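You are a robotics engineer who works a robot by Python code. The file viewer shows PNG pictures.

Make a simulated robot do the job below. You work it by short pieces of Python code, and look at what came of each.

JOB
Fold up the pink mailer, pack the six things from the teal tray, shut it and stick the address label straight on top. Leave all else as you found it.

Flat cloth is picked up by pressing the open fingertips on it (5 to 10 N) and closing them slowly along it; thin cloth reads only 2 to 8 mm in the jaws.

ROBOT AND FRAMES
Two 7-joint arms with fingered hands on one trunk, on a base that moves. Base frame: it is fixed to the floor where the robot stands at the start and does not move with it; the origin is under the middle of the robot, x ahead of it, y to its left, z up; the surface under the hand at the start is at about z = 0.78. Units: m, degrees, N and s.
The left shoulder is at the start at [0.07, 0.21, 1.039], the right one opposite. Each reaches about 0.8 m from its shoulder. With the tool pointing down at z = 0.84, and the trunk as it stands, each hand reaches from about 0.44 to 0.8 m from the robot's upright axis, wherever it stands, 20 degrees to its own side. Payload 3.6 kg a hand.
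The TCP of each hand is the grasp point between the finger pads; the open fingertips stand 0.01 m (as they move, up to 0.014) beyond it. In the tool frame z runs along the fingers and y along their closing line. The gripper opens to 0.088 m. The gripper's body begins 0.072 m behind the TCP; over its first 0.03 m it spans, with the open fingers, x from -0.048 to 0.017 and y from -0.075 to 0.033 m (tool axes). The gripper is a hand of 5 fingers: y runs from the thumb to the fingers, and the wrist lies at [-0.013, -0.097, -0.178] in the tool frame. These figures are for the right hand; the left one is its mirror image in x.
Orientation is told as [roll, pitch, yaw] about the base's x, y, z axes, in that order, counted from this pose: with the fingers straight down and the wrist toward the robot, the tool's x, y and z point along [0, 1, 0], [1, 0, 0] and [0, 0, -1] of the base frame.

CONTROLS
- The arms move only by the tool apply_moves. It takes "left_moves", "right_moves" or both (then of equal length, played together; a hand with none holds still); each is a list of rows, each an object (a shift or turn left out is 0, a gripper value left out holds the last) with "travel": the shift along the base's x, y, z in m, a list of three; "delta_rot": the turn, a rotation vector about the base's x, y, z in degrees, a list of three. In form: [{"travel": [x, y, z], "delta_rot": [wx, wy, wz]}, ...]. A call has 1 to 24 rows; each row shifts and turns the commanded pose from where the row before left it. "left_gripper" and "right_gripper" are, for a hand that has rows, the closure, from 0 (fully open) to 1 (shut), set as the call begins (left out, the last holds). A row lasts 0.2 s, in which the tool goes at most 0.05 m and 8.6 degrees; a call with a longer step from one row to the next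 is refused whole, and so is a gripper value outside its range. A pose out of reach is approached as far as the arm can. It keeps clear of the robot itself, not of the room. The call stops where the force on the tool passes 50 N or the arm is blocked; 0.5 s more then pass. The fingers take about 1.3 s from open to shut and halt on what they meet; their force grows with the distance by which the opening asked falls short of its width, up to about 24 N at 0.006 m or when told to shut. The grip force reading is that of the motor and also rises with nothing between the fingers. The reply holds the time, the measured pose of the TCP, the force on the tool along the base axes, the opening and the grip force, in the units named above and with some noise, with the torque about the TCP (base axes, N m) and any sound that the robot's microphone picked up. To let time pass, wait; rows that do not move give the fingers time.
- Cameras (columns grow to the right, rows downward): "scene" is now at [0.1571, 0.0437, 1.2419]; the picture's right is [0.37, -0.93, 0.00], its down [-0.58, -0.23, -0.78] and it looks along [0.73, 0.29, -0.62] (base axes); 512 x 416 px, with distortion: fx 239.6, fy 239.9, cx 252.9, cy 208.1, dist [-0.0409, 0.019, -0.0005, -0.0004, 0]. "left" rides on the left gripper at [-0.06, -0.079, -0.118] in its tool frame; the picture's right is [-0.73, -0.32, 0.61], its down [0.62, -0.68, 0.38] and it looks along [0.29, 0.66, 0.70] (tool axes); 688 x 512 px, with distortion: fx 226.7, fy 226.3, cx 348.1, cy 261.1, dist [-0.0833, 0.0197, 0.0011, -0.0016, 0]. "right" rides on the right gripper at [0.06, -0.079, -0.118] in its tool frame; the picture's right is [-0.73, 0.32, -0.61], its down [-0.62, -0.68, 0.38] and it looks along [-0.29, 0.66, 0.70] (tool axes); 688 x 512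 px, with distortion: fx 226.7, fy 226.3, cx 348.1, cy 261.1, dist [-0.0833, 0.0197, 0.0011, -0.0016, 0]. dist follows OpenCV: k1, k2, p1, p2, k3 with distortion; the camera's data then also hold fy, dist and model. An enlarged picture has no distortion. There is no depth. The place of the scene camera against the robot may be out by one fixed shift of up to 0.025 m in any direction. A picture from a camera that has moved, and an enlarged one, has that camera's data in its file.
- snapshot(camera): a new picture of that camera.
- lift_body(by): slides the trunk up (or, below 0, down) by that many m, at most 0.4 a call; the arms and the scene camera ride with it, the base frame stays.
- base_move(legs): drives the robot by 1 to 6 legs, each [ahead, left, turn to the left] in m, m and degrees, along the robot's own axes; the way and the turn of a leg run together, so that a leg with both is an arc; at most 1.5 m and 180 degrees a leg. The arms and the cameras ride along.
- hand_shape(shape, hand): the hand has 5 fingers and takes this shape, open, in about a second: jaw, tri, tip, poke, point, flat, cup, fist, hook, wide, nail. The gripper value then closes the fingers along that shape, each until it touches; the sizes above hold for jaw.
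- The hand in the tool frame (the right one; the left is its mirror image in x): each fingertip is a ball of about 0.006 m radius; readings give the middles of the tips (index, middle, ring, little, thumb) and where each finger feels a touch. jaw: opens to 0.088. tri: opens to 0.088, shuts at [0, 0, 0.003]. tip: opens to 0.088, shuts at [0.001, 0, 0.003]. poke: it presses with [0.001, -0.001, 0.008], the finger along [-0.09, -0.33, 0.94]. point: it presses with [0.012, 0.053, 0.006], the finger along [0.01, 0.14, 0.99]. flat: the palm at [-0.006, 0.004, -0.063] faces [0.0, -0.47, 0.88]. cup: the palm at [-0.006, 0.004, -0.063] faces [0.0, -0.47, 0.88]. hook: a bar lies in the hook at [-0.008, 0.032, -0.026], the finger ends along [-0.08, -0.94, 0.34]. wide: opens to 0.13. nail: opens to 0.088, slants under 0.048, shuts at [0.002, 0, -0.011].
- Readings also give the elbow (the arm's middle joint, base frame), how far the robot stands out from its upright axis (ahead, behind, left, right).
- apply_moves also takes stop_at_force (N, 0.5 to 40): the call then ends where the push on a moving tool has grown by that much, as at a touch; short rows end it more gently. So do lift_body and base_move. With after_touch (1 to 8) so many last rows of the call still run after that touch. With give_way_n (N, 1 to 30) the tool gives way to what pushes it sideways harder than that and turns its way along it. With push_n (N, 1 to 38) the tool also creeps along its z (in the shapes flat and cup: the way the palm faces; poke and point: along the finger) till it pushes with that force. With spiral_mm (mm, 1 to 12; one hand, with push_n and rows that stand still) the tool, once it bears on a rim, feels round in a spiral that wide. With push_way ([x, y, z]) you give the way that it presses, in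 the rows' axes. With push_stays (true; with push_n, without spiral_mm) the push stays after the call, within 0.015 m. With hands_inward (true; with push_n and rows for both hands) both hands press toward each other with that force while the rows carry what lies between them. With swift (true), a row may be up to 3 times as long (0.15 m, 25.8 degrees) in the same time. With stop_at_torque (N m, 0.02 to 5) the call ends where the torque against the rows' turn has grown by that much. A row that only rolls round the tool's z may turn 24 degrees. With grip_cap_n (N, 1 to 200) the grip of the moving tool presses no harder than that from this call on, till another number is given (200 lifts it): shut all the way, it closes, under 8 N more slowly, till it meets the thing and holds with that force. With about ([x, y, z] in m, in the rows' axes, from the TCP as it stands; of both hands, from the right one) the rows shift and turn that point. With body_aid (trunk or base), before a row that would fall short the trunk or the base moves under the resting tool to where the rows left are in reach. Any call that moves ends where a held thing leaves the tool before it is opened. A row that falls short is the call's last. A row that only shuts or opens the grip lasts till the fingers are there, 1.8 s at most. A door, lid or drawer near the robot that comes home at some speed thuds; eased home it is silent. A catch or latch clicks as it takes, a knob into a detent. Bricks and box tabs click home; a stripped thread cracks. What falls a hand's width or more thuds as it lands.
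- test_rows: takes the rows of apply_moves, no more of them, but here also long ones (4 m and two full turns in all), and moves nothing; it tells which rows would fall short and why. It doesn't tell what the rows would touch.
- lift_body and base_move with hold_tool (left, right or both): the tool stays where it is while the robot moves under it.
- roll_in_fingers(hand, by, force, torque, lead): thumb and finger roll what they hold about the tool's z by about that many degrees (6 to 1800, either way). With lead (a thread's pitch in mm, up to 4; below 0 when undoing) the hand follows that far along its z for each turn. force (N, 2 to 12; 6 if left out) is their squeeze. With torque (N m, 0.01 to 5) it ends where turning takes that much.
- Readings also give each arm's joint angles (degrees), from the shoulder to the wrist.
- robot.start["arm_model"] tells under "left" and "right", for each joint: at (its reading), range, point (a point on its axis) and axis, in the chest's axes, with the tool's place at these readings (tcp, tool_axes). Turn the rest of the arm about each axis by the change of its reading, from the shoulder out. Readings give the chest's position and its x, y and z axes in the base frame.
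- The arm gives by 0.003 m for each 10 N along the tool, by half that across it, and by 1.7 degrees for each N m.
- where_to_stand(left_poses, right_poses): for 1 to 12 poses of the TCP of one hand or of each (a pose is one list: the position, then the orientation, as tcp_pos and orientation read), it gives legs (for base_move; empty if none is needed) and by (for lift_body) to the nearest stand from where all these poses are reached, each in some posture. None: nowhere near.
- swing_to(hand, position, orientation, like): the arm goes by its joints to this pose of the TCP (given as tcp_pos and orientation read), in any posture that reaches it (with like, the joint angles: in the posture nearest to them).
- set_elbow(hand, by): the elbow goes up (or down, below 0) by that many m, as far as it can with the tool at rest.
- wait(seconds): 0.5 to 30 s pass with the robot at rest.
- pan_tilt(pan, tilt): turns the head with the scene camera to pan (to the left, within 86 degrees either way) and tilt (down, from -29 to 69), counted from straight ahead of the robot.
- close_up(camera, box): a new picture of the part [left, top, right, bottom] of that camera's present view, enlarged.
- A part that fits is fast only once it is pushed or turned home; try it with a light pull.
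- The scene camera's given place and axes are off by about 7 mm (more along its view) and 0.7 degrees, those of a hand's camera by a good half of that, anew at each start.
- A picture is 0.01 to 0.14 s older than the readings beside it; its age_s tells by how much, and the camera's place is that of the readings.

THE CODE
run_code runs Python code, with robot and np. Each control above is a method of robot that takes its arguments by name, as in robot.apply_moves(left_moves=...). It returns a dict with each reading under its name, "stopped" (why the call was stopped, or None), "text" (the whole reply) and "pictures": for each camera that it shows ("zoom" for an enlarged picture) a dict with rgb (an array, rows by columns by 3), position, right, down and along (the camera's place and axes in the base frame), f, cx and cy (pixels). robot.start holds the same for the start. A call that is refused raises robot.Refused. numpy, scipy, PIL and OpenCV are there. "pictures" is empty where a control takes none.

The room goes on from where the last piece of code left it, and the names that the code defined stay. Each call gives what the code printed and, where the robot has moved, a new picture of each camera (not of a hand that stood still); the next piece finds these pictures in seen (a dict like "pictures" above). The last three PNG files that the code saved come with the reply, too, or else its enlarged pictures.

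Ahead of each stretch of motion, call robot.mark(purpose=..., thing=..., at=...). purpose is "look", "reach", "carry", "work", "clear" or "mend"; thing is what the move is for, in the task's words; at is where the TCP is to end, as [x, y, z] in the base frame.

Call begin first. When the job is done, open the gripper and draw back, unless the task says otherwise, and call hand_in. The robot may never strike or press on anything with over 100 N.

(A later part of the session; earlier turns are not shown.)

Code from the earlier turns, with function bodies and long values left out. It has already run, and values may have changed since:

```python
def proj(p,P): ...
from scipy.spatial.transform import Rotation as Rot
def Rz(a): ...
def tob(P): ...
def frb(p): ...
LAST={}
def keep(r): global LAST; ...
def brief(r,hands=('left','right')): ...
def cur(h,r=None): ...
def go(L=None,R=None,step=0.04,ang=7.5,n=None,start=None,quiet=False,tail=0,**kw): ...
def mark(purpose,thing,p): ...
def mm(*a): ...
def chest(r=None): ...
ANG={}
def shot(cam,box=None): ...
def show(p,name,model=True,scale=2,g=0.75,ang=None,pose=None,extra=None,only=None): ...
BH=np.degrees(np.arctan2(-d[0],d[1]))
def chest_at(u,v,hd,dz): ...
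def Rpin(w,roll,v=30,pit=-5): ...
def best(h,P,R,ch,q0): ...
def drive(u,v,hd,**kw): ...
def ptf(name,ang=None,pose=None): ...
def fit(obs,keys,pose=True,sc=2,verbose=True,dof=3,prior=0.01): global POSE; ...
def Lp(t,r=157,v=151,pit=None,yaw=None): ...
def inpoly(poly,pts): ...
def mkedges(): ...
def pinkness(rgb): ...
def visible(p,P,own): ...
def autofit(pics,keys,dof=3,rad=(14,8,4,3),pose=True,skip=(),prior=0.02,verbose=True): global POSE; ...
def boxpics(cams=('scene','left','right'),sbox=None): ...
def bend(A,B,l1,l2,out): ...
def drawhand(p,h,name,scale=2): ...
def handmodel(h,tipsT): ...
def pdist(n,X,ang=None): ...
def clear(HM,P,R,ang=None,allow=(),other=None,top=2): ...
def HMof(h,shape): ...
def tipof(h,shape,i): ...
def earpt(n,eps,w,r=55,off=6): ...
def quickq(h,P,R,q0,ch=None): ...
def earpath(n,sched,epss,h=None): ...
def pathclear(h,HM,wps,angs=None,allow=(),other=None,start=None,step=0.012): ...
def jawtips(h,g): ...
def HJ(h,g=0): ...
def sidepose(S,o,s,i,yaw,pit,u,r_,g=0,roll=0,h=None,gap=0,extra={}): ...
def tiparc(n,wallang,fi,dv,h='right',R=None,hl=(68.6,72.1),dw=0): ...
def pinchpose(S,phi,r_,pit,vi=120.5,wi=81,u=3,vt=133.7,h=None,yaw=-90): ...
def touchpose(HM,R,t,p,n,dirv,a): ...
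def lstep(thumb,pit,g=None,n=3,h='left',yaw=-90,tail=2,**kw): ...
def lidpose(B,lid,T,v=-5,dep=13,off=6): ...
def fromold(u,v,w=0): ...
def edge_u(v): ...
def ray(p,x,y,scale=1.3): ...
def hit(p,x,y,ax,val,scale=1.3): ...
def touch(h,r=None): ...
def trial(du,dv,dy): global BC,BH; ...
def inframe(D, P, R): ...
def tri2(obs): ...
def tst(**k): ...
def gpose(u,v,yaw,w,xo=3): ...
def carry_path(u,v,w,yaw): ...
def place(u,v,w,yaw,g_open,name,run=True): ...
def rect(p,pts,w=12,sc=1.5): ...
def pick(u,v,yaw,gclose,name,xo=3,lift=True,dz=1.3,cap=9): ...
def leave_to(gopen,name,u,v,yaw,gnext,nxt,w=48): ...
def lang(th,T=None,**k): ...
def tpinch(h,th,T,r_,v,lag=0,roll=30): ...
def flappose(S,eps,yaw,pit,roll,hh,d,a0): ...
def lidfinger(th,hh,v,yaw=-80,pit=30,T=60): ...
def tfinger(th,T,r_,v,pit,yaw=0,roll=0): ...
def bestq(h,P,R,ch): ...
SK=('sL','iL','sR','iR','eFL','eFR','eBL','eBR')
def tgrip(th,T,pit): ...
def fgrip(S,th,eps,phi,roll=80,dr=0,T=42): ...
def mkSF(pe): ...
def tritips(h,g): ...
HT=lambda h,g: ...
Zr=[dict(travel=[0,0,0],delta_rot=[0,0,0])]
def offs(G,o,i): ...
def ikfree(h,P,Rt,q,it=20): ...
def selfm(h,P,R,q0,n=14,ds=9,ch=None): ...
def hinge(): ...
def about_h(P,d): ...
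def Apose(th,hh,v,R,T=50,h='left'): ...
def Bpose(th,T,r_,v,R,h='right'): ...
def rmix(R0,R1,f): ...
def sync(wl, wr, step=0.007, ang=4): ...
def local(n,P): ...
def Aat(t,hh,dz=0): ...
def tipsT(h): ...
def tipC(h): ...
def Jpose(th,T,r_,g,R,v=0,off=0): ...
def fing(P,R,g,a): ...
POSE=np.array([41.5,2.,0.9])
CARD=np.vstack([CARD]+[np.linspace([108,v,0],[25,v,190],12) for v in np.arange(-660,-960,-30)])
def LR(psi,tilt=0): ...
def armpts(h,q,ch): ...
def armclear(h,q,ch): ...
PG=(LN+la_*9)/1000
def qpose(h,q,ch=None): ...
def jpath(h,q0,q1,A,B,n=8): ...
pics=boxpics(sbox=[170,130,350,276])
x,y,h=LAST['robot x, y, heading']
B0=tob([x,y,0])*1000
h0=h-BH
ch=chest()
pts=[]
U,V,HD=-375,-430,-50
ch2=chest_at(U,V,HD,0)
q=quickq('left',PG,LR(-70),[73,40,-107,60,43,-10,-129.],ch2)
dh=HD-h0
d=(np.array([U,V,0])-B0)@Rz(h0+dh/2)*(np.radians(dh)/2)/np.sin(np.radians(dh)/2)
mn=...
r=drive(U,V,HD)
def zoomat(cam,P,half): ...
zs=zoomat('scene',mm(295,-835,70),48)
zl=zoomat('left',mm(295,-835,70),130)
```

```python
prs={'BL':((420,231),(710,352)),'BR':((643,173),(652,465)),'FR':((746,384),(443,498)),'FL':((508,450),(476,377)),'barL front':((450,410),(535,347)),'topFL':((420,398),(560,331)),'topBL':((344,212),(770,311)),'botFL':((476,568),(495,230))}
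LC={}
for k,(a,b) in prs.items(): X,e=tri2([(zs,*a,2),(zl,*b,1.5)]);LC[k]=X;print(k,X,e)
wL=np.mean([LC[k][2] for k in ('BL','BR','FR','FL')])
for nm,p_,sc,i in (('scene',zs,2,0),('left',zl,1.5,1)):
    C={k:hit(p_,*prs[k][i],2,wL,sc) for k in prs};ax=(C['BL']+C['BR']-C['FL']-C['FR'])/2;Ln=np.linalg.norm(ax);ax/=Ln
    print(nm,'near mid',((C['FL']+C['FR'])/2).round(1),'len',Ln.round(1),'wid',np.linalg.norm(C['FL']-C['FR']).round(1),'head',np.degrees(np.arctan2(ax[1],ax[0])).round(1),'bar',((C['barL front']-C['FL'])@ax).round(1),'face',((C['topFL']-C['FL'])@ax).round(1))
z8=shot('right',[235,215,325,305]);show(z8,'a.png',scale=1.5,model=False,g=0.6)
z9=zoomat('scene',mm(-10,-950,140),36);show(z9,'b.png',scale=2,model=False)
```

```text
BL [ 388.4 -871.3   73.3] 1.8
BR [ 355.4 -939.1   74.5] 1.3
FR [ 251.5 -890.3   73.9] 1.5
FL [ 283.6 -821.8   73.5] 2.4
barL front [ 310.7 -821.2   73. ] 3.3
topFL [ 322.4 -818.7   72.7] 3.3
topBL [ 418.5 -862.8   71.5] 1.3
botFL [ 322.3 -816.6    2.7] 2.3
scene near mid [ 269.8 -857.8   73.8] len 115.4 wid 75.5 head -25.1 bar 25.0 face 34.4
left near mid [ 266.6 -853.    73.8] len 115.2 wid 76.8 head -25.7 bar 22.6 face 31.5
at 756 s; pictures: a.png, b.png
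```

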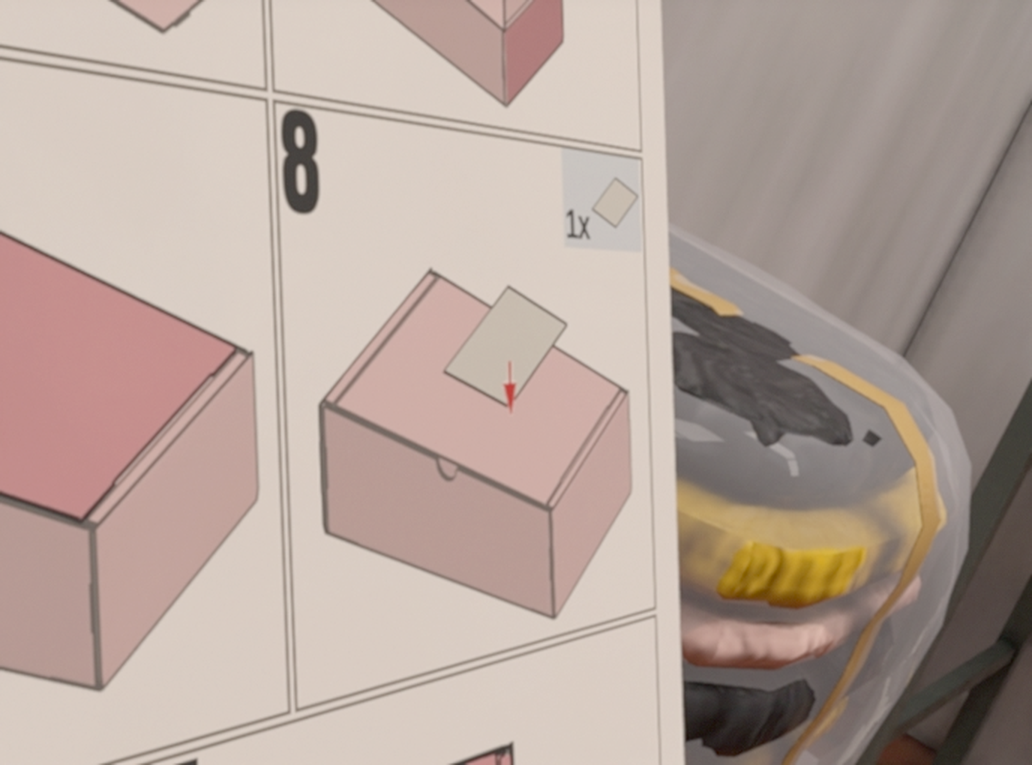

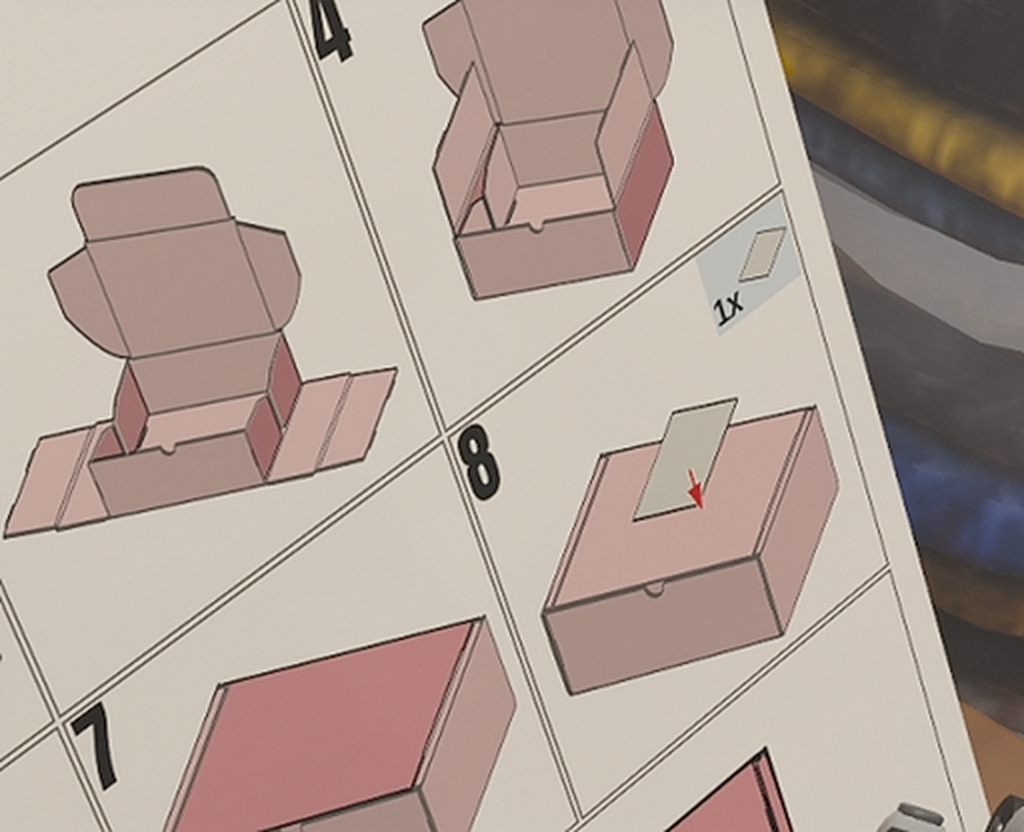

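```python
LABH=-25.4;LN=np.array([267.5,-855,73.8]);la_=np.array([np.cos(np.radians(LABH)),np.sin(np.radians(LABH)),0]);lb_=np.array([-la_[1],la_[0],0])
def inlab(X): return (np.atleast_2d(X)-LN)@np.array([la_,lb_,[0,0,1]]).T
def boxd(Y,lo,hi):
    d=np.maximum(np.maximum(np.array(lo)-Y,Y-np.array(hi)),0);return np.linalg.norm(d,axis=1)
def dclear(HM,P,R):
    X=P*1000+HM[0]@R.T;Y=inlab(X);out=[]
    for nm,d in (('body',boxd(Y,[31.5,-58,-77],[140,58,-0.3])),('bar',boxd(Y,[23,-50,-5],[33,50,-0.3])),('label',boxd(Y,[0,-38,-0.3],[115,38,0])),('table',X[:,2]+2.7),('card',np.linalg.norm(X[:,None]-CARD,axis=2).min(1))):
        d=d-HM[1];i=d.argmin();out.append((nm,int(round(d[i])),str(HM[2][i])))
    return out
x,y,h=LAST['robot x, y, heading'];Bn=tob([x,y,0])*1000
for dz in (-0.08,-0.12):
  ch2=chest_at(Bn[0],Bn[1],h-BH,dz)
  for psi in (-55,-62,-70):
    PG=(LN+la_*10+lb_*8)/1000-LR(psi)@np.array([0,0,.002]);R=LR(psi)
    q=quickq('left',PG,R,[73,40,-107,60,43,-10,-129.],ch2)
    qs=[x_ for x_ in selfm('left',PG,R,q,n=5,ds=15,ch=ch2)]
    print(dz,psi,q.round(0),'card',[int(armclear('left',x_,ch2)) for x_ in qs],dclear(HT('left',0.7),PG,R),dclear(HT('left',1),PG,R)[1])
```

```text
-0.08 -55 [  63.   35.  -80.   67.   31.  -33. -127.] card [22, 27, 33, 39, 42, 45, 45, 45, 42, 38, 32] [('body', 9, 't0'), ('bar', 9, 't0'), ('label', 13, 't0'), ('table', 31, 'f1'), ('card', 70, 'wrist')] ('bar', 3, 't0')
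-0.08 -62 [  70.   37.  -92.   65.   42.  -23. -132.] card [34, 38, 42, 46, 50, 54, 56, 58, 58, 56, 52] [('body', 8, 't0'), ('bar', 9, 't0'), ('label', 13, 't0'), ('table', 31, 'f1'), ('card', 86, 'wrist')] ('bar', 2, 't0')
-0.08 -70 [  83.   35. -121.   62.   62.   -6. -137.] card [48, 49, 50, 51, 52, 54, 58, 62, 66, 69, 70] [('body', 8, 't0'), ('bar', 9, 't0'), ('label', 13, 't0'), ('table', 31, 'f1'), ('card', 106, 'wrist')] ('bar', 2, 't0')
-0.12 -55 [  69.   38.  -84.   72.   35.  -37. -126.] card [25, 32, 39, 45, 50, 54, 55, 56, 53, 46, 37] [('body', 9, 't0'), ('bar', 9, 't0'), ('label', 13, 't0'), ('table', 31, 'f1'), ('card', 70, 'wrist')] ('bar', 3, 't0')
-0.12 -62 [  73.   40.  -91.   71.   46.  -28. -136.] card [39, 44, 49, 54, 60, 63, 67, 68, 68, 66, 60] [('body', 8, 't0'), ('bar', 9, 't0'), ('label', 13, 't0'), ('table', 31, 'f1'), ('card', 86, 'wrist')] ('bar', 2, 't0')
-0.12 -70 [  86.   39. -115.   67.   70.  -12. -147.] card [51, 52, 54, 57, 61, 66, 71, 76, 79, 81, 81] [('body', 8, 't0'), ('bar', 9, 't0'), ('label', 13, 't0'), ('table', 31, 'f1'), ('card', 106, 'wrist')] ('bar', 2, 't0')
at 756 s; pictures: none, as the robot has not moved
```

```python
PSI=-62;RG=LR(PSI);PG=(LN+la_*9+lb_*8)/1000-RG@np.array([0,0,.002])
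mark('reach','address label',PG)
r=keep(robot.lift_body(by=-0.11));brief(r,['left','right'])
wp=[(PG-RG[:,2]*0.075+mm(0,0,6),RG),(PG-RG[:,2]*0.032,RG,0.6)]
print(tst(L=wp+[(PG,RG),(PG+mm(-30,15,60),RG)]))
r=go(L=wp,step=0.03,ang=6,left_gripper=0.66)
print(armclear('left',np.array(r['left_joint angles']),chest()))
zs=zoomat('scene',mm(285,-845,70),52);zl=zoomat('left',mm(300,-860,74),130)
cor=np.array([LN+lb_*38,LN-lb_*38,LN+la_*115+lb_*38,LN+la_*115-lb_*38])/1000
show(zs,'a.png',scale=2,model=False,extra=cor);show(zl,'b.png',scale=1.5,model=False,g=0.6,extra=cor)
```

```text
t 758.3 stopped: None base [0.0824, 0.0589, -32.0]
  left uvw [ 246.6 -695.1  100.2] ori [-11.6, 89.5, 121.3] F [ 0.3  0.4 -0.5] open 0.0871 grip 0.1 q [76.5, 70.9, -98.7, 106.5, 36.5, -27.0, -126.5]
  right uvw [-168.1 -823.5   62.2] ori [19.7, -39.1, -59.7] F [-0.7 -0.2  0.1] open 0.0791 grip 0.1 q [-8.3, 13.8, -41.7, 130.1, 121.3, 66.5, -108.0]
every row is in reach
t 760.0 stopped: None base [0.0824, 0.0589, -32.0]
  left uvw [ 261.8 -820.7   72.4] ori [71.9, 89.9, -152.1] F [0.5 0.  0.6] open 0.0294 grip 0.1 q [74.5, 46.1, -96.6, 81.3, 35.7, -28.4, -122.0]
    left joints allow a turn about the tool's z of : [170.0, -20.0]
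63.72725417206796
at 760 s; pictures: scene, right, left, a.png, b.png
```

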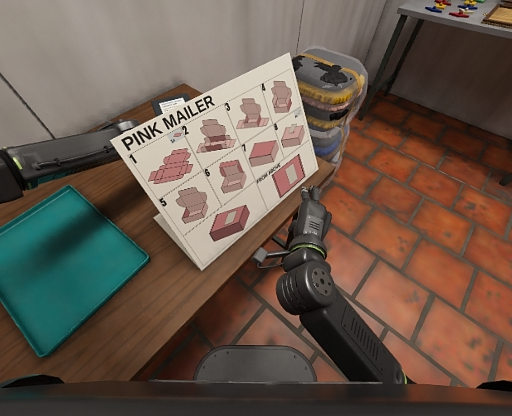

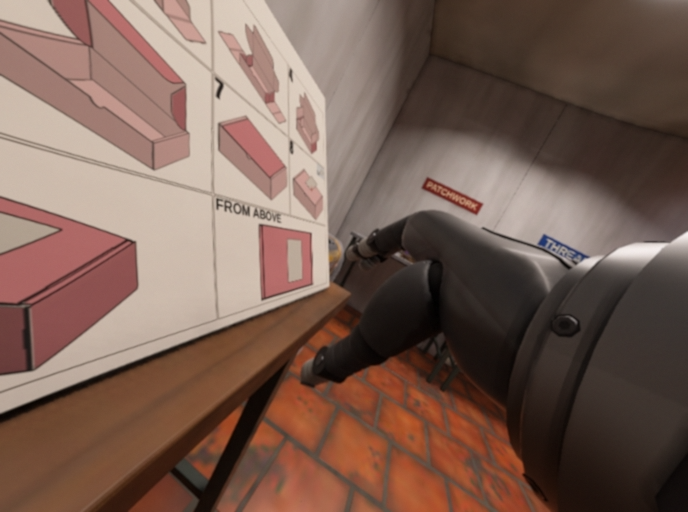

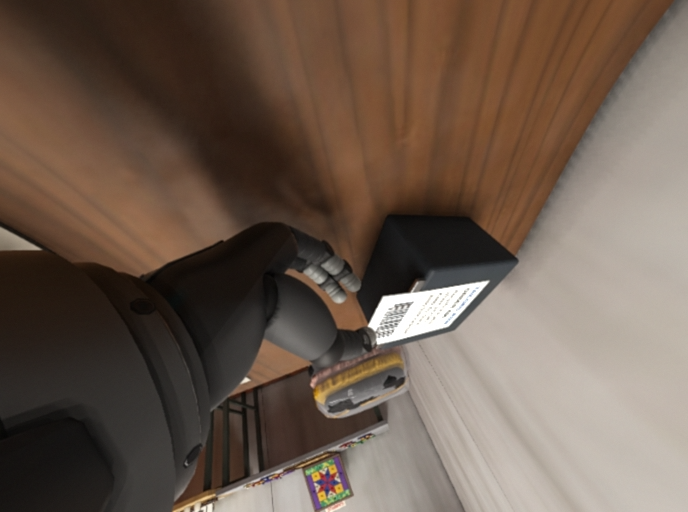

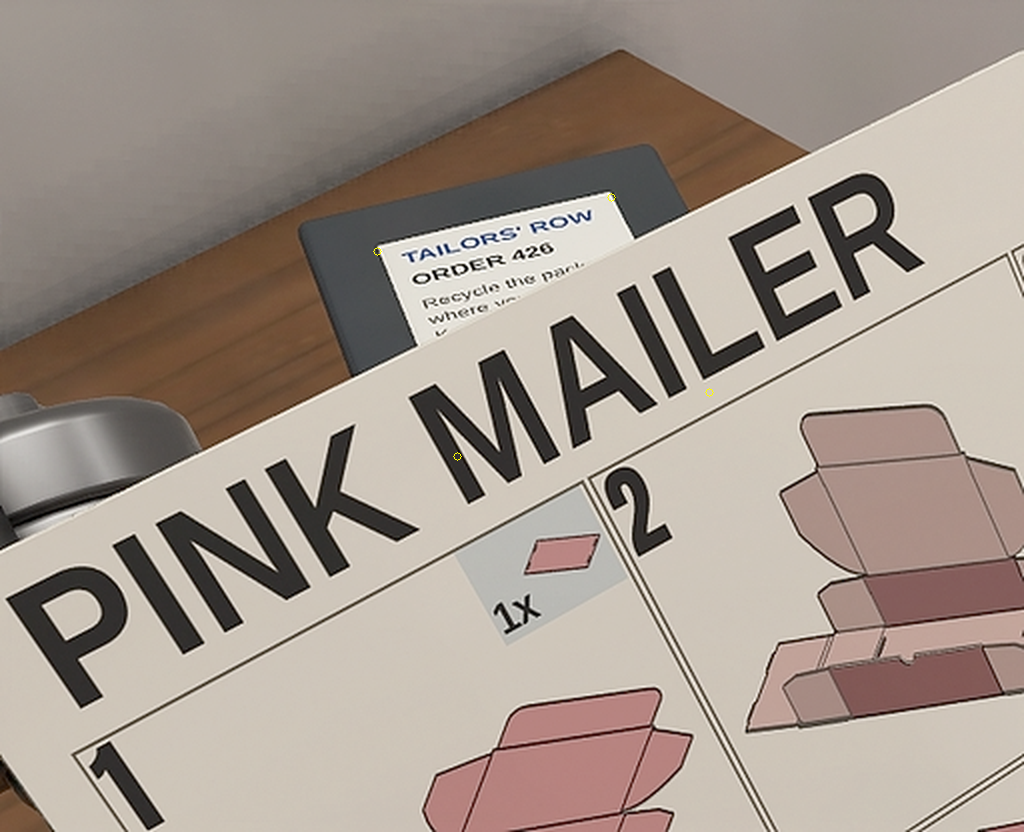

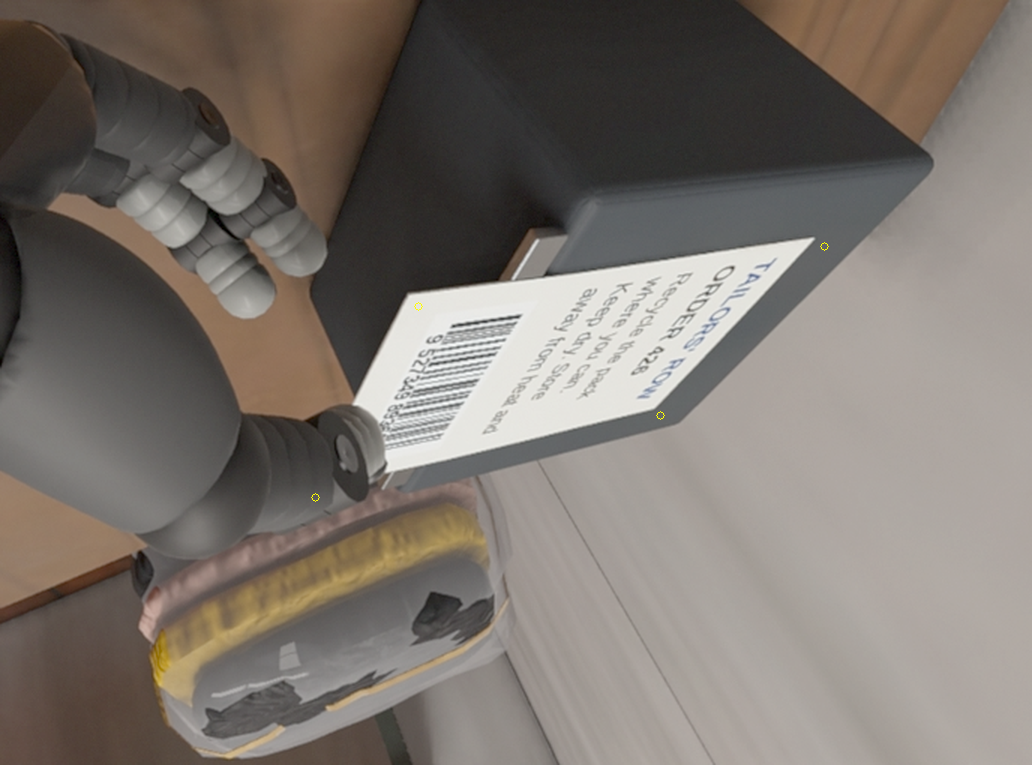

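```python
P,R=cur('left');tp_=np.array([P+R@t for t in tipsT('left')[[0,1,4]]])
show(zl,'b.png',scale=1.5,model=False,g=0.6,extra=tp_);print((proj(zl,frb(tp_))+0.5)*1.5-0.5)
now={'FL':(409,292),'BL':(815,237),'BR':(652,409),'barL front':(531,229),'topFL':(590,193)}
for w in (70,72,73.8):
    C={k:hit(zl,*q,2,w,1.5) for k,q in now.items()}
    print(w,{k:inlab(v)[0][:2].round(1).tolist() for k,v in C.items()},np.linalg.norm(C['FL']-C['BL']).round(1),np.linalg.norm(C['BR']-C['BL']).round(1))
print(tob(zl['position'])*1000,tipsT('left'))
```

```text
[[302.65599275 248.42717835]
 [254.63127432 291.07481705]
 [361.32840128 453.21488365]]
70 {'FL': [0.2, 37.4], 'BL': [117.4, 36.8], 'BR': [117.7, -41.8], 'barL front': [21.5, 52.3], 'topFL': [30.7, 61.0]} 117.2 78.6
72 {'FL': [-2.0, 40.3], 'BL': [112.4, 39.6], 'BR': [112.6, -37.0], 'barL front': [18.8, 54.8], 'topFL': [27.9, 63.3]} 114.3 76.6
73.8 {'FL': [-3.8, 42.8], 'BL': [107.8, 42.2], 'BR': [108.1, -32.6], 'barL front': [16.5, 57.0], 'topFL': [25.3, 65.2]} 111.6 74.8
[ 257.56444506 -682.85397046  149.56430854] [[-0.0062  0.0203  0.0027]
 [ 0.0078  0.0197  0.003 ]
 [ 0.0208 -0.0059 -0.046 ]
 [ 0.0306 -0.0072 -0.0528]
 [-0.0005 -0.0223  0.002 ]]
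at 760 s; pictures: b.png
```

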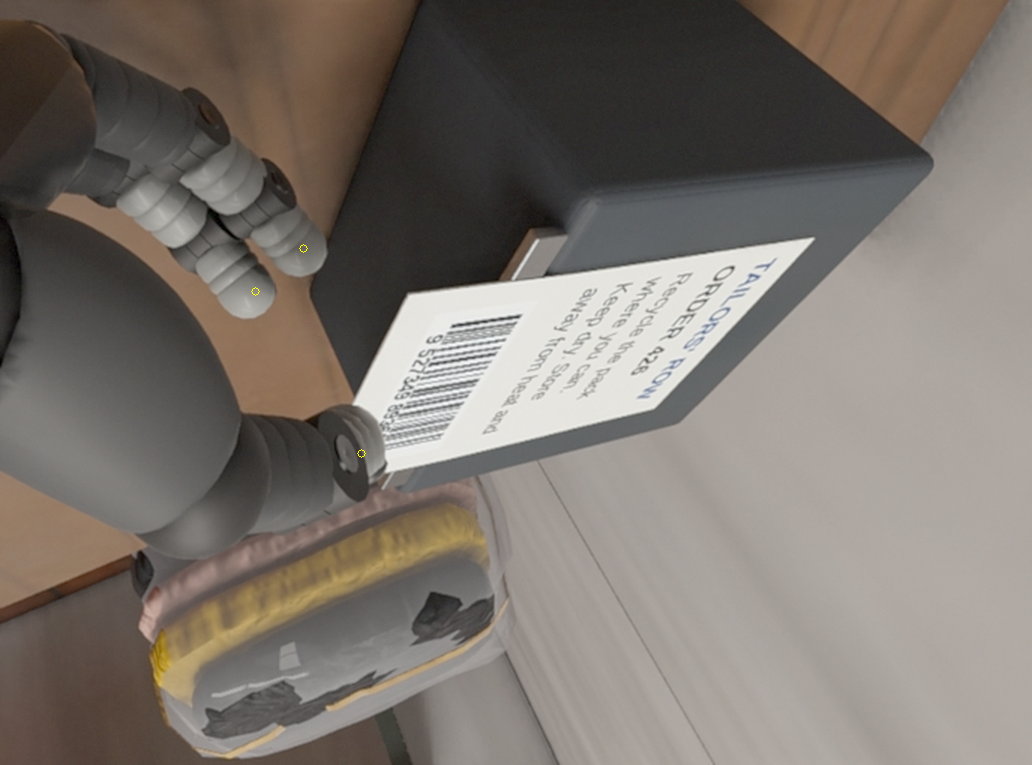

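```python
LN=LN-la_*1.5+lb_*1.5;LN[2]=71.6
PG=(LN+la_*8.5+lb_*7)/1000-RG@np.array([0,0,.002])+mm(0,0,-0.5)
r=go(L=[(PG,RG)],step=0.008)
print(inlab(cur('left')[0]*1000).round(1))
if not r['stopped'] and abs(np.array(r['left_wrist_force'])).max()<2.5:
    r=keep(robot.apply_moves(left_moves=Zr*6,left_gripper=1.0,grip_cap_n=6));brief(r,['left']);print(r['left_fingertips'])
zl=zoomat('left',mm(300,-860,74),130);show(zl,'b.png',scale=1.5,model=False,g=0.6)
```

```text
t 761.4 stopped: None base [0.0824, 0.0589, -32.0]
  left uvw [ 277.4 -848.9   72.2] ori [71.1, 89.9, -152.5] F [-0.2 -0.5  0.1] open 0.0295 grip 0.1 q [76.7, 39.7, -99.0, 70.8, 43.0, -25.1, -126.9]
    left joints allow a turn about the tool's z of : [140.0, -10.0]
[[7.8 8.3 0.6]]
t 763.8 stopped: None base [0.0824, 0.0589, -32.0]
  left uvw [ 277.4 -849.4   72.1] ori [60.3, 90.0, -163.2] F [-0.2 -1.7  0.2] open 0.0 grip 6.4 q [76.7, 39.6, -99.0, 70.8, 43.1, -25.1, -127.0]
    left_mean force : [0.28, -0.08, 0.01]
    left_touch : [[-0.0072, -0.0024, 0.0026], [0.0074, -0.0025, 0.0027], None, None, [-0.0002, -0.0034, 0.0019]]
    right_mean force : [-0.03, 0.11, -0.16]
    left joints allow a turn about the tool's z of : [140.0, -10.0]
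[[-0.0069, 0.0019, 0.0024], [0.0071, 0.0018, 0.0025], [0.0213, -0.0062, -0.0515], [0.03, -0.0073, -0.0561], [-0.0001, -0.0073, 0.0021]]
at 764 s; pictures: scene, left, b.png
```

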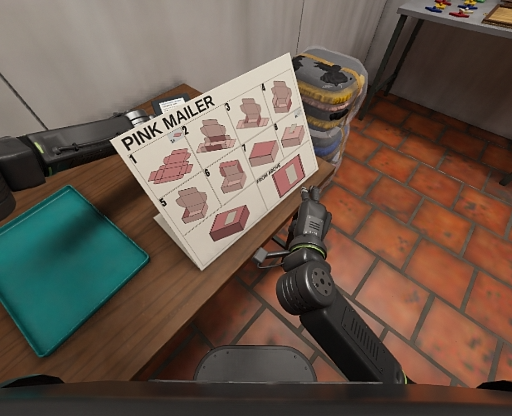

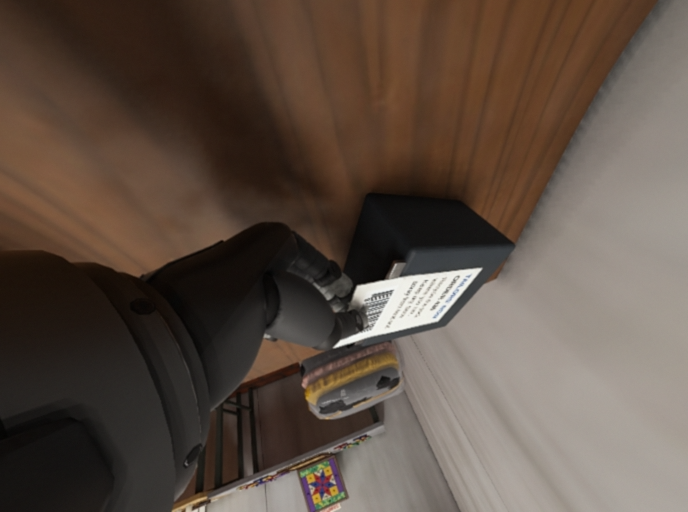

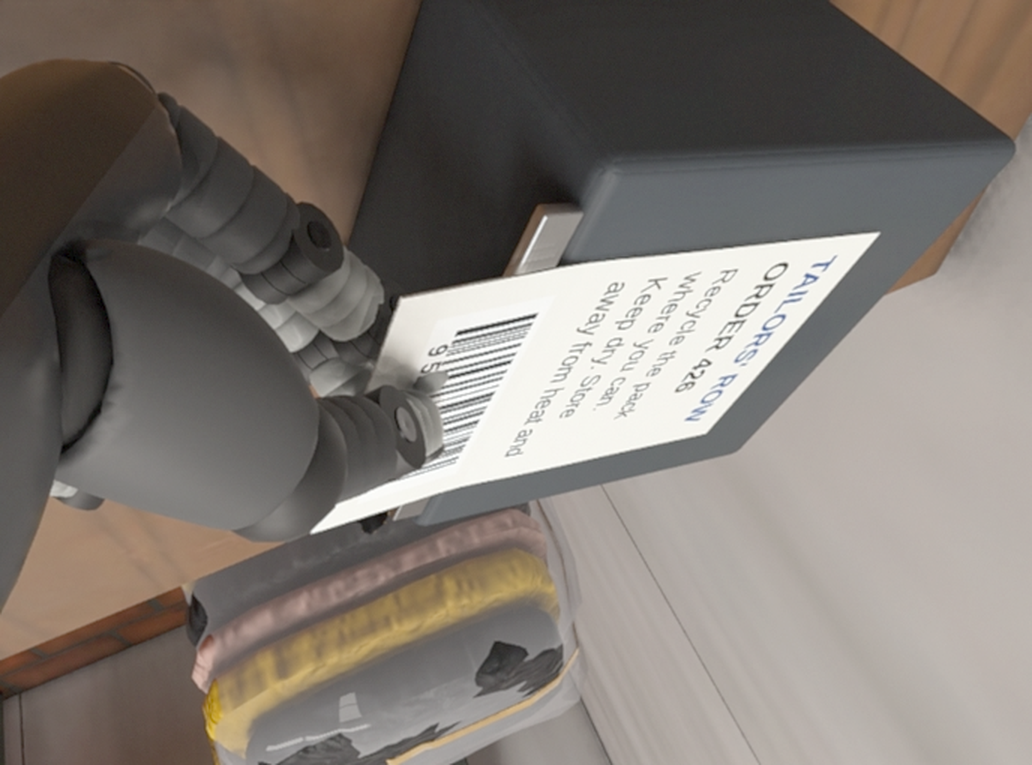

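```python
P0,R0=cur('left')
def tiltl(R,a,axis): return Rot.from_rotvec(np.array(axis)*np.radians(a)).as_matrix()@R   # about the label's width axis, nose down for a>0
print(tiltl(np.eye(3),10,lb_)@la_)
wp=[(P0+(la_*f+[0,0,hh])/1000,tiltl(R0,a,lb_)) for f,hh,a in ((1.5,8,4),(4,17,8),(8,30,12))]
mark('carry','address label',wp[-1][0])
r=go(L=wp,step=0.005,ang=3,tail=2,stop_at_force=4);print(r['left_fingertips'])
zl=zoomat('left',mm(305,-865,84),130);show(zl,'b.png',scale=1.5,model=False,g=0.6)
```

```text
[ 0.8896116  -0.42241864 -0.17364818]
t 765.8 stopped: None base [0.0824, 0.0589, -32.0]
  left uvw [ 283.2 -853.3  102.7] ori [36.4, 78.1, 172.8] F [-0.7  0.3  0.2] open 0.0 grip 5.6 q [85.0, 38.1, -102.3, 65.7, 80.3, -31.3, -152.6]
    left_mean force : [-0.65, -0.1, 0.21]
    left_touch : [[-0.0067, -0.0033, 0.0027], [0.0076, -0.0025, 0.0028], None, None, [0.0002, -0.0036, 0.0015]]
    right_mean force : [-0.08, -0.23, -0.17]
    left joints allow a turn about the tool's z of : [170.0, -230.0]
[[-0.0075, 0.0009, 0.0028], [0.0082, 0.0023, 0.0033], [0.0216, -0.0033, -0.0551], [0.0304, -0.0056, -0.0592], [0.0, -0.0069, 0.0018]]
at 766 s; pictures: scene, left, b.png
```

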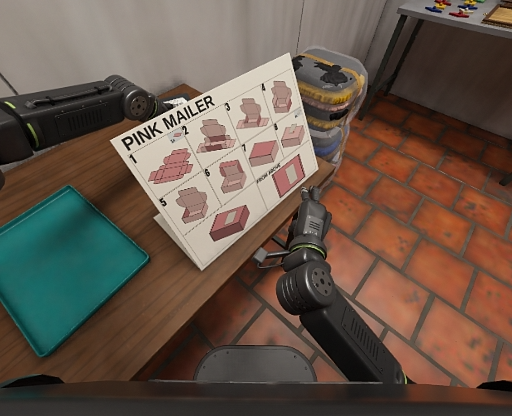

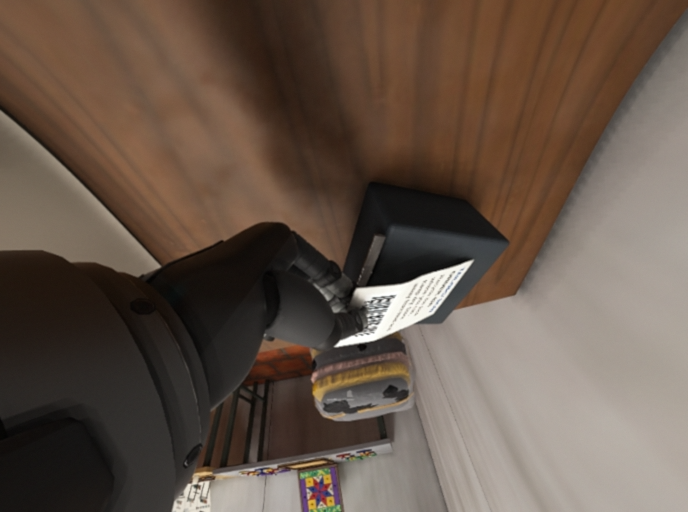

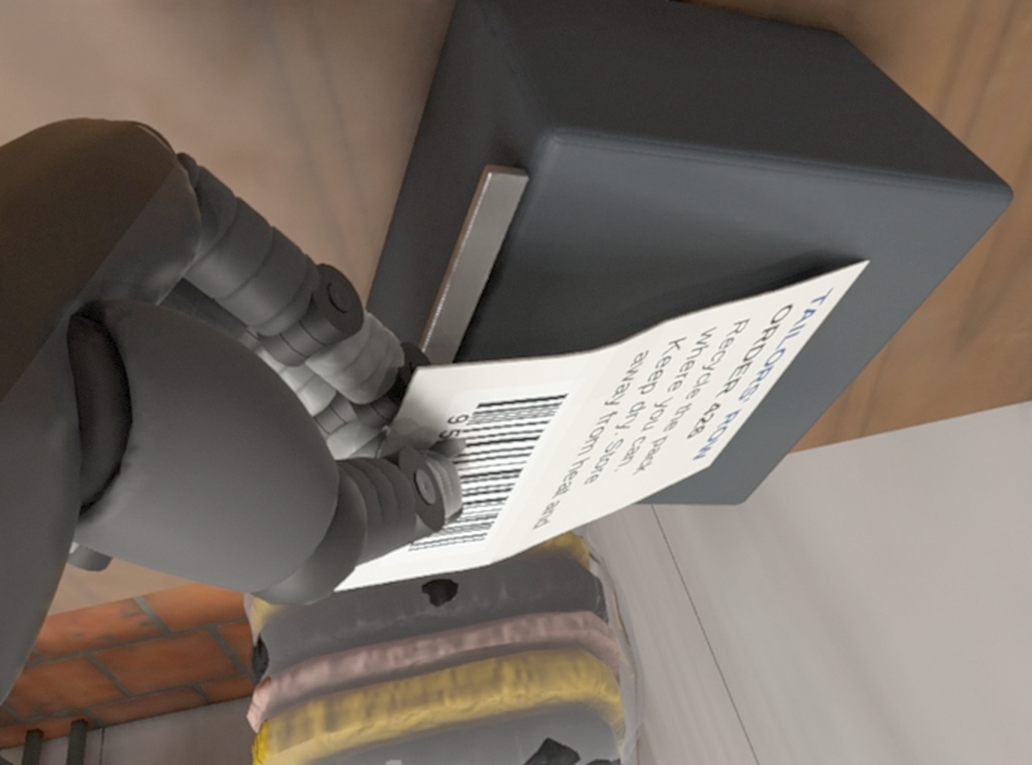

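```python
P1,R1_=cur('left')
wp=[(P1+(la_*5+[0,0,22])/1000,R1_,0.3),(P1+(la_*5+[0,0,42])/1000,R1_,0.4)]
print(tst(L=wp))
r=go(L=wp,step=0.025,ang=5,tail=2,stop_at_force=4);print(r['left_fingertips'])
zl=zoomat('left',mm(315,-870,120),130);show(zl,'b.png',scale=1.5,model=False,g=0.6)
zs=zoomat('scene',mm(315,-870,110),52);show(zs,'a.png',scale=2,model=False)
```

```text
every row is in reach
t 768.2 stopped: None base [0.0824, 0.0589, -32.0]
  left uvw [ 287.2 -855.9  143.9] ori [36.3, 78.2, 172.7] F [-0.2 -0.3  0.1] open 0.0 grip 5.7 q [89.0, 38.6, -101.9, 66.3, 83.3, -35.1, -154.4]
    left_mean force : [-0.06, 0.33, -0.05]
    left_touch : [[-0.0067, -0.004, 0.0027], [0.0065, -0.0031, 0.0035], None, None, [0.0, -0.0032, 0.0019]]
    right_mean force : [0.15, 0.45, 0.12]
    left joints allow a turn about the tool's z of : [160.0, -220.0]
[[-0.0075, 0.0009, 0.0028], [0.0072, 0.0027, 0.0032], [0.0216, -0.0033, -0.0551], [0.0304, -0.0056, -0.0592], [0.0001, -0.0078, 0.0024]]
at 768 s; pictures: scene, left, b.png, a.png
```

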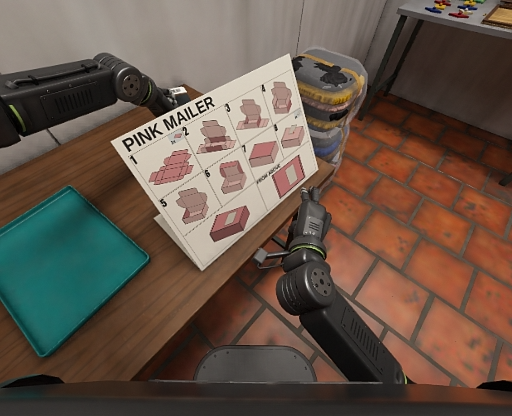

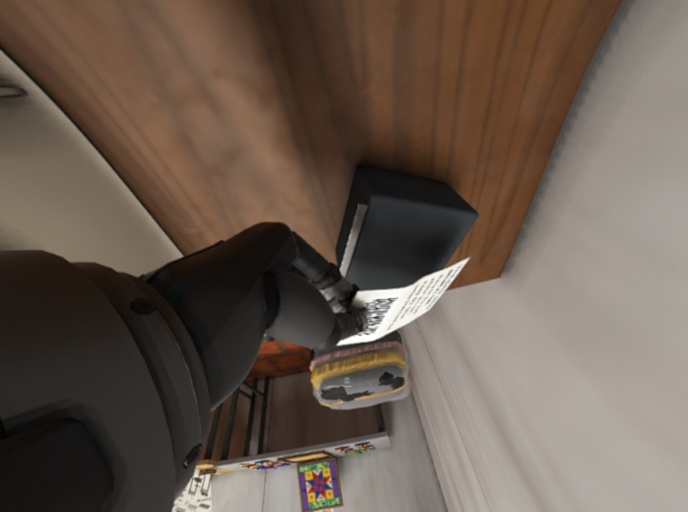

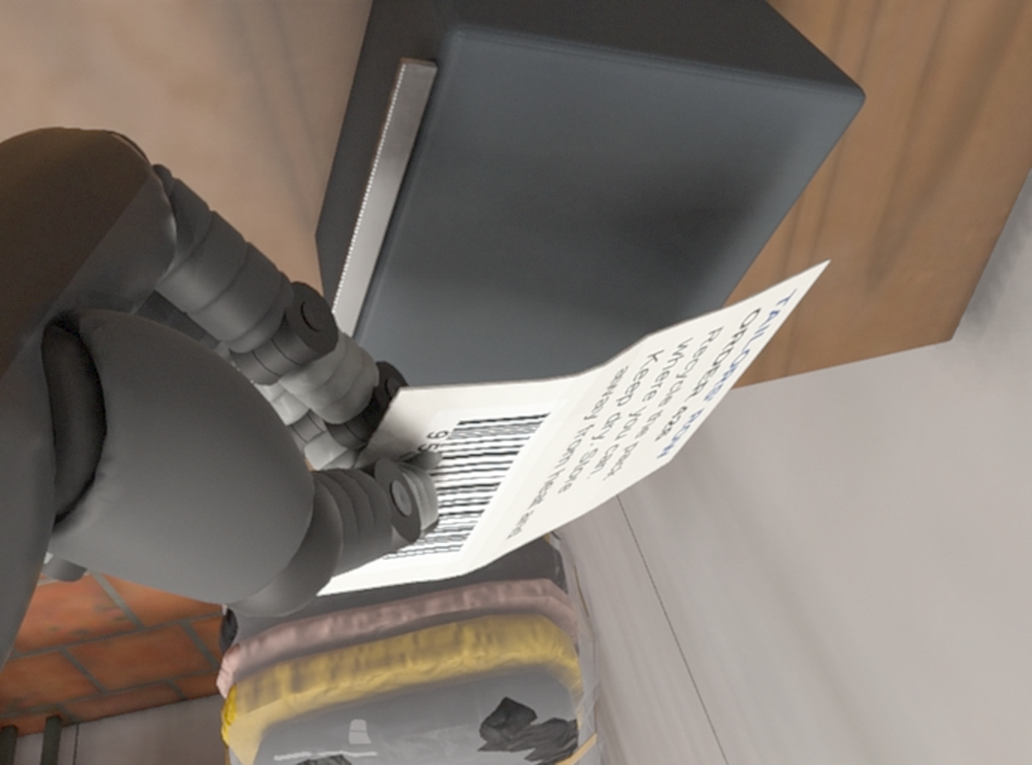

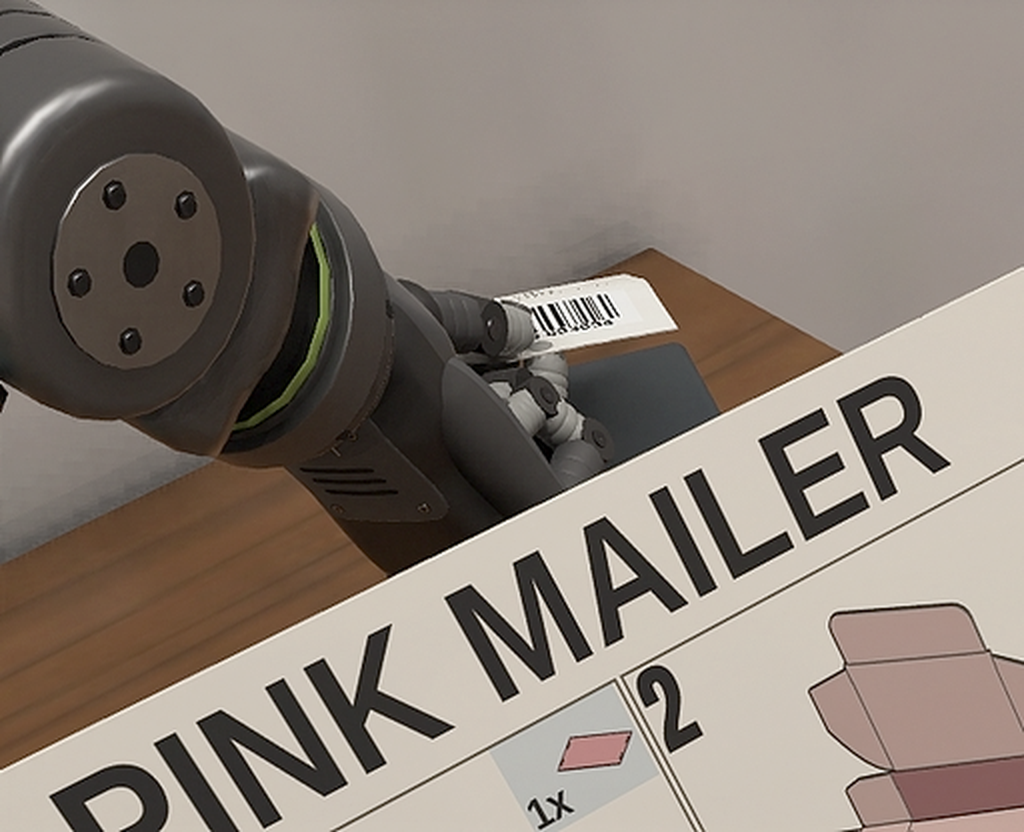

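```python
mark('carry','address label',mm(-10,-10,150))
r=keep(robot.lift_body(by=0.11));brief(r,['left'])
P1,R1_=cur('left')
wp=[(mm(232,-725,245),Rz(5)@R1_)]
print(tst(L=wp))
r=go(L=wp,step=0.03,ang=5)
def sweep(U,V,HD,lo=0.02):
    x,y,h=LAST['robot x, y, heading'];B0=tob([x,y,0])*1000;B0[2]=0;h0=h-BH;ch=chest();pts=[]
    for hh in ('left','right'):
        s,e,w=armpts(hh,np.array(LAST[hh+'_joint angles']),ch);P,R=cur(hh);HM=handmodel(hh,tipsT(hh))
        pts.append((np.vstack([np.linspace(s,e,10),np.linspace(e,w,10),P*1000+HM[0][::3]@R.T]),np.r_[np.full(20,50),HM[1][::3]]))
    dh=HD-h0;d=(np.array([U,V,0])-B0)@Rz(h0+dh/2)*(np.radians(dh)/2)/np.sin(np.radians(dh)/2);mn=[999,999];mu=-999
    for s in np.linspace(lo,1,25):
        a=dh*s;Bs=B0+Rz(h0+a/2)@d*s*np.sin(np.radians(a)/2)/(np.radians(a)/2);Y=[Bs+(X-B0)@Rz(a).T for X,_ in pts]
        mn=np.minimum(mn,[int((np.linalg.norm(y_[:,None]-CARD,axis=2).min(1)-r_).min()) for y_,(X,r_) in zip(Y,pts)]);mu=max(mu,Y[0][:,0].max())
    return mn,mu,[int((X[:,2]-r_).min()) for X,r_ in pts]
U,V,HD=-520,-50,0
sw=sweep(U,V,HD);print(sw)
if sw[0].min()>40 and sw[1]<420 and min(sw[2])>105:
    r=drive(U,V,HD);brief(r,['left','right'])
    zl=shot('left',[290,200,530,380]);show(zl,'b.png',scale=1.4,model=False,g=0.6)
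```

```text
t 770.2 stopped: None base [0.0824, 0.0589, -32.0]
  left uvw [ 287.1 -856.   252. ] ori [36.3, 78.2, 172.7] F [-0.9 -0.6 -0.8] open 0.0 grip 6.3 q [89.7, 38.7, -102.8, 66.5, 84.0, -34.9, -154.4]
    left_touch : [[-0.0086, -0.0024, 0.0021], [0.0068, -0.0025, 0.003], None, None, [-0.0003, -0.003, 0.0037]]
every row is in reach
t 771.9 stopped: None base [0.0824, 0.0589, -32.0]
  left uvw [ 233.8 -726.7  247. ] ori [35.9, 78.3, 177.4] F [ 0.8 -0.1 -1.1] open 0.0 grip 6.0 q [91.5, 63.8, -105.0, 106.4, 55.0, -41.3, -122.9]
    left_touch : [[-0.0079, -0.0021, 0.0032], [0.0073, -0.0027, 0.0031], None, None, [0.0004, -0.0026, 0.0029]]
    left joints allow a turn about the tool's z of : [80.0, -210.0]
(array([79, 51]), np.float64(291.7164341456162), [217, 92])
at 772 s; pictures: scene, right, left
```

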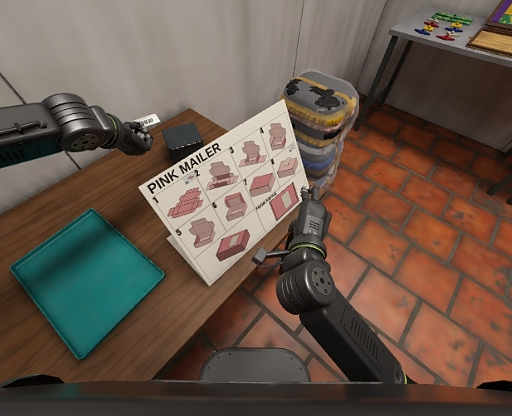

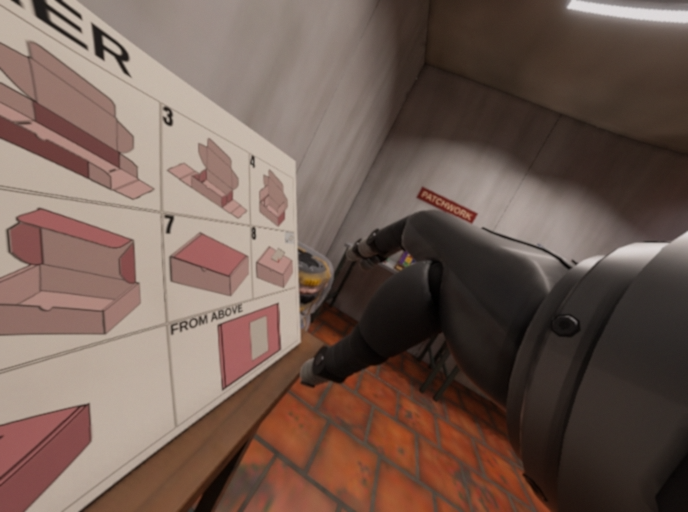

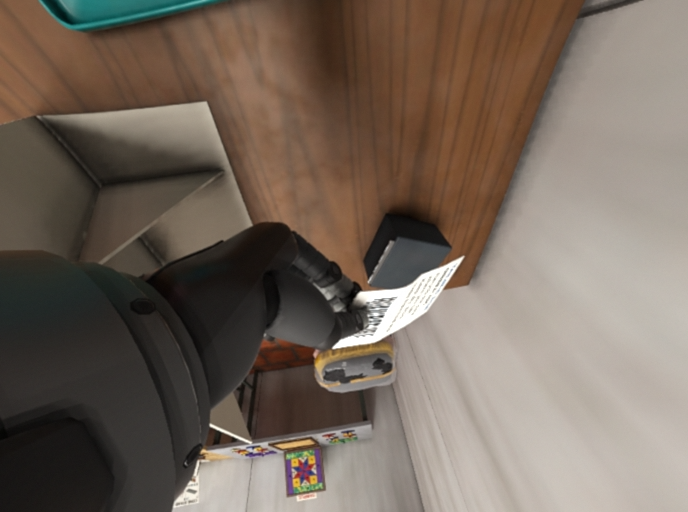

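```python
zl0=shot('left',[290,200,530,380]);show(zl0,'a.png',scale=1.4,model=False,g=0.6)
r=drive(U,V,HD);brief(r,['left','right']);print(r['left_fingertips'])
zl=shot('left',[290,200,530,380]);show(zl,'b.png',scale=1.4,model=False,g=0.6)
ps=shot('scene',[60,110,340,337]);show(ps,'c.png',scale=2,only=['F','lid','oL','oR'])
```

```text
robot at [-516.  -53.] -0.7 None
t 775.0 stopped: None base [-0.1665, 0.3768, 17.5]
  left uvw [106.6 224.8 247.9] ori [37.0, 78.0, -132.1] F [ 0.6  0.2 -0.4] open 0.0 grip 5.6 q [91.7, 63.9, -105.0, 106.4, 55.8, -41.2, -123.3]
  right uvw [ -79.9 -144.   170.4] ori [19.7, -39.2, -10.3] F [ 0.1 -0.1 -0.1] open 0.0791 grip 0.0 q [-8.3, 13.9, -41.9, 129.9, 121.1, 66.6, -107.7]
    left_touch : [[-0.008, -0.0024, 0.0027], [0.0074, -0.0037, 0.003], None, None, [-0.0006, -0.0025, 0.003]]
[[-0.008, 0.0013, 0.0037], [0.0072, 0.0027, 0.0032], [0.0216, -0.0033, -0.0551], [0.0304, -0.0056, -0.0592], [-0.0014, -0.0071, 0.002]]
at 775 s; pictures: scene, right, left, a.png, b.png, c.png
```

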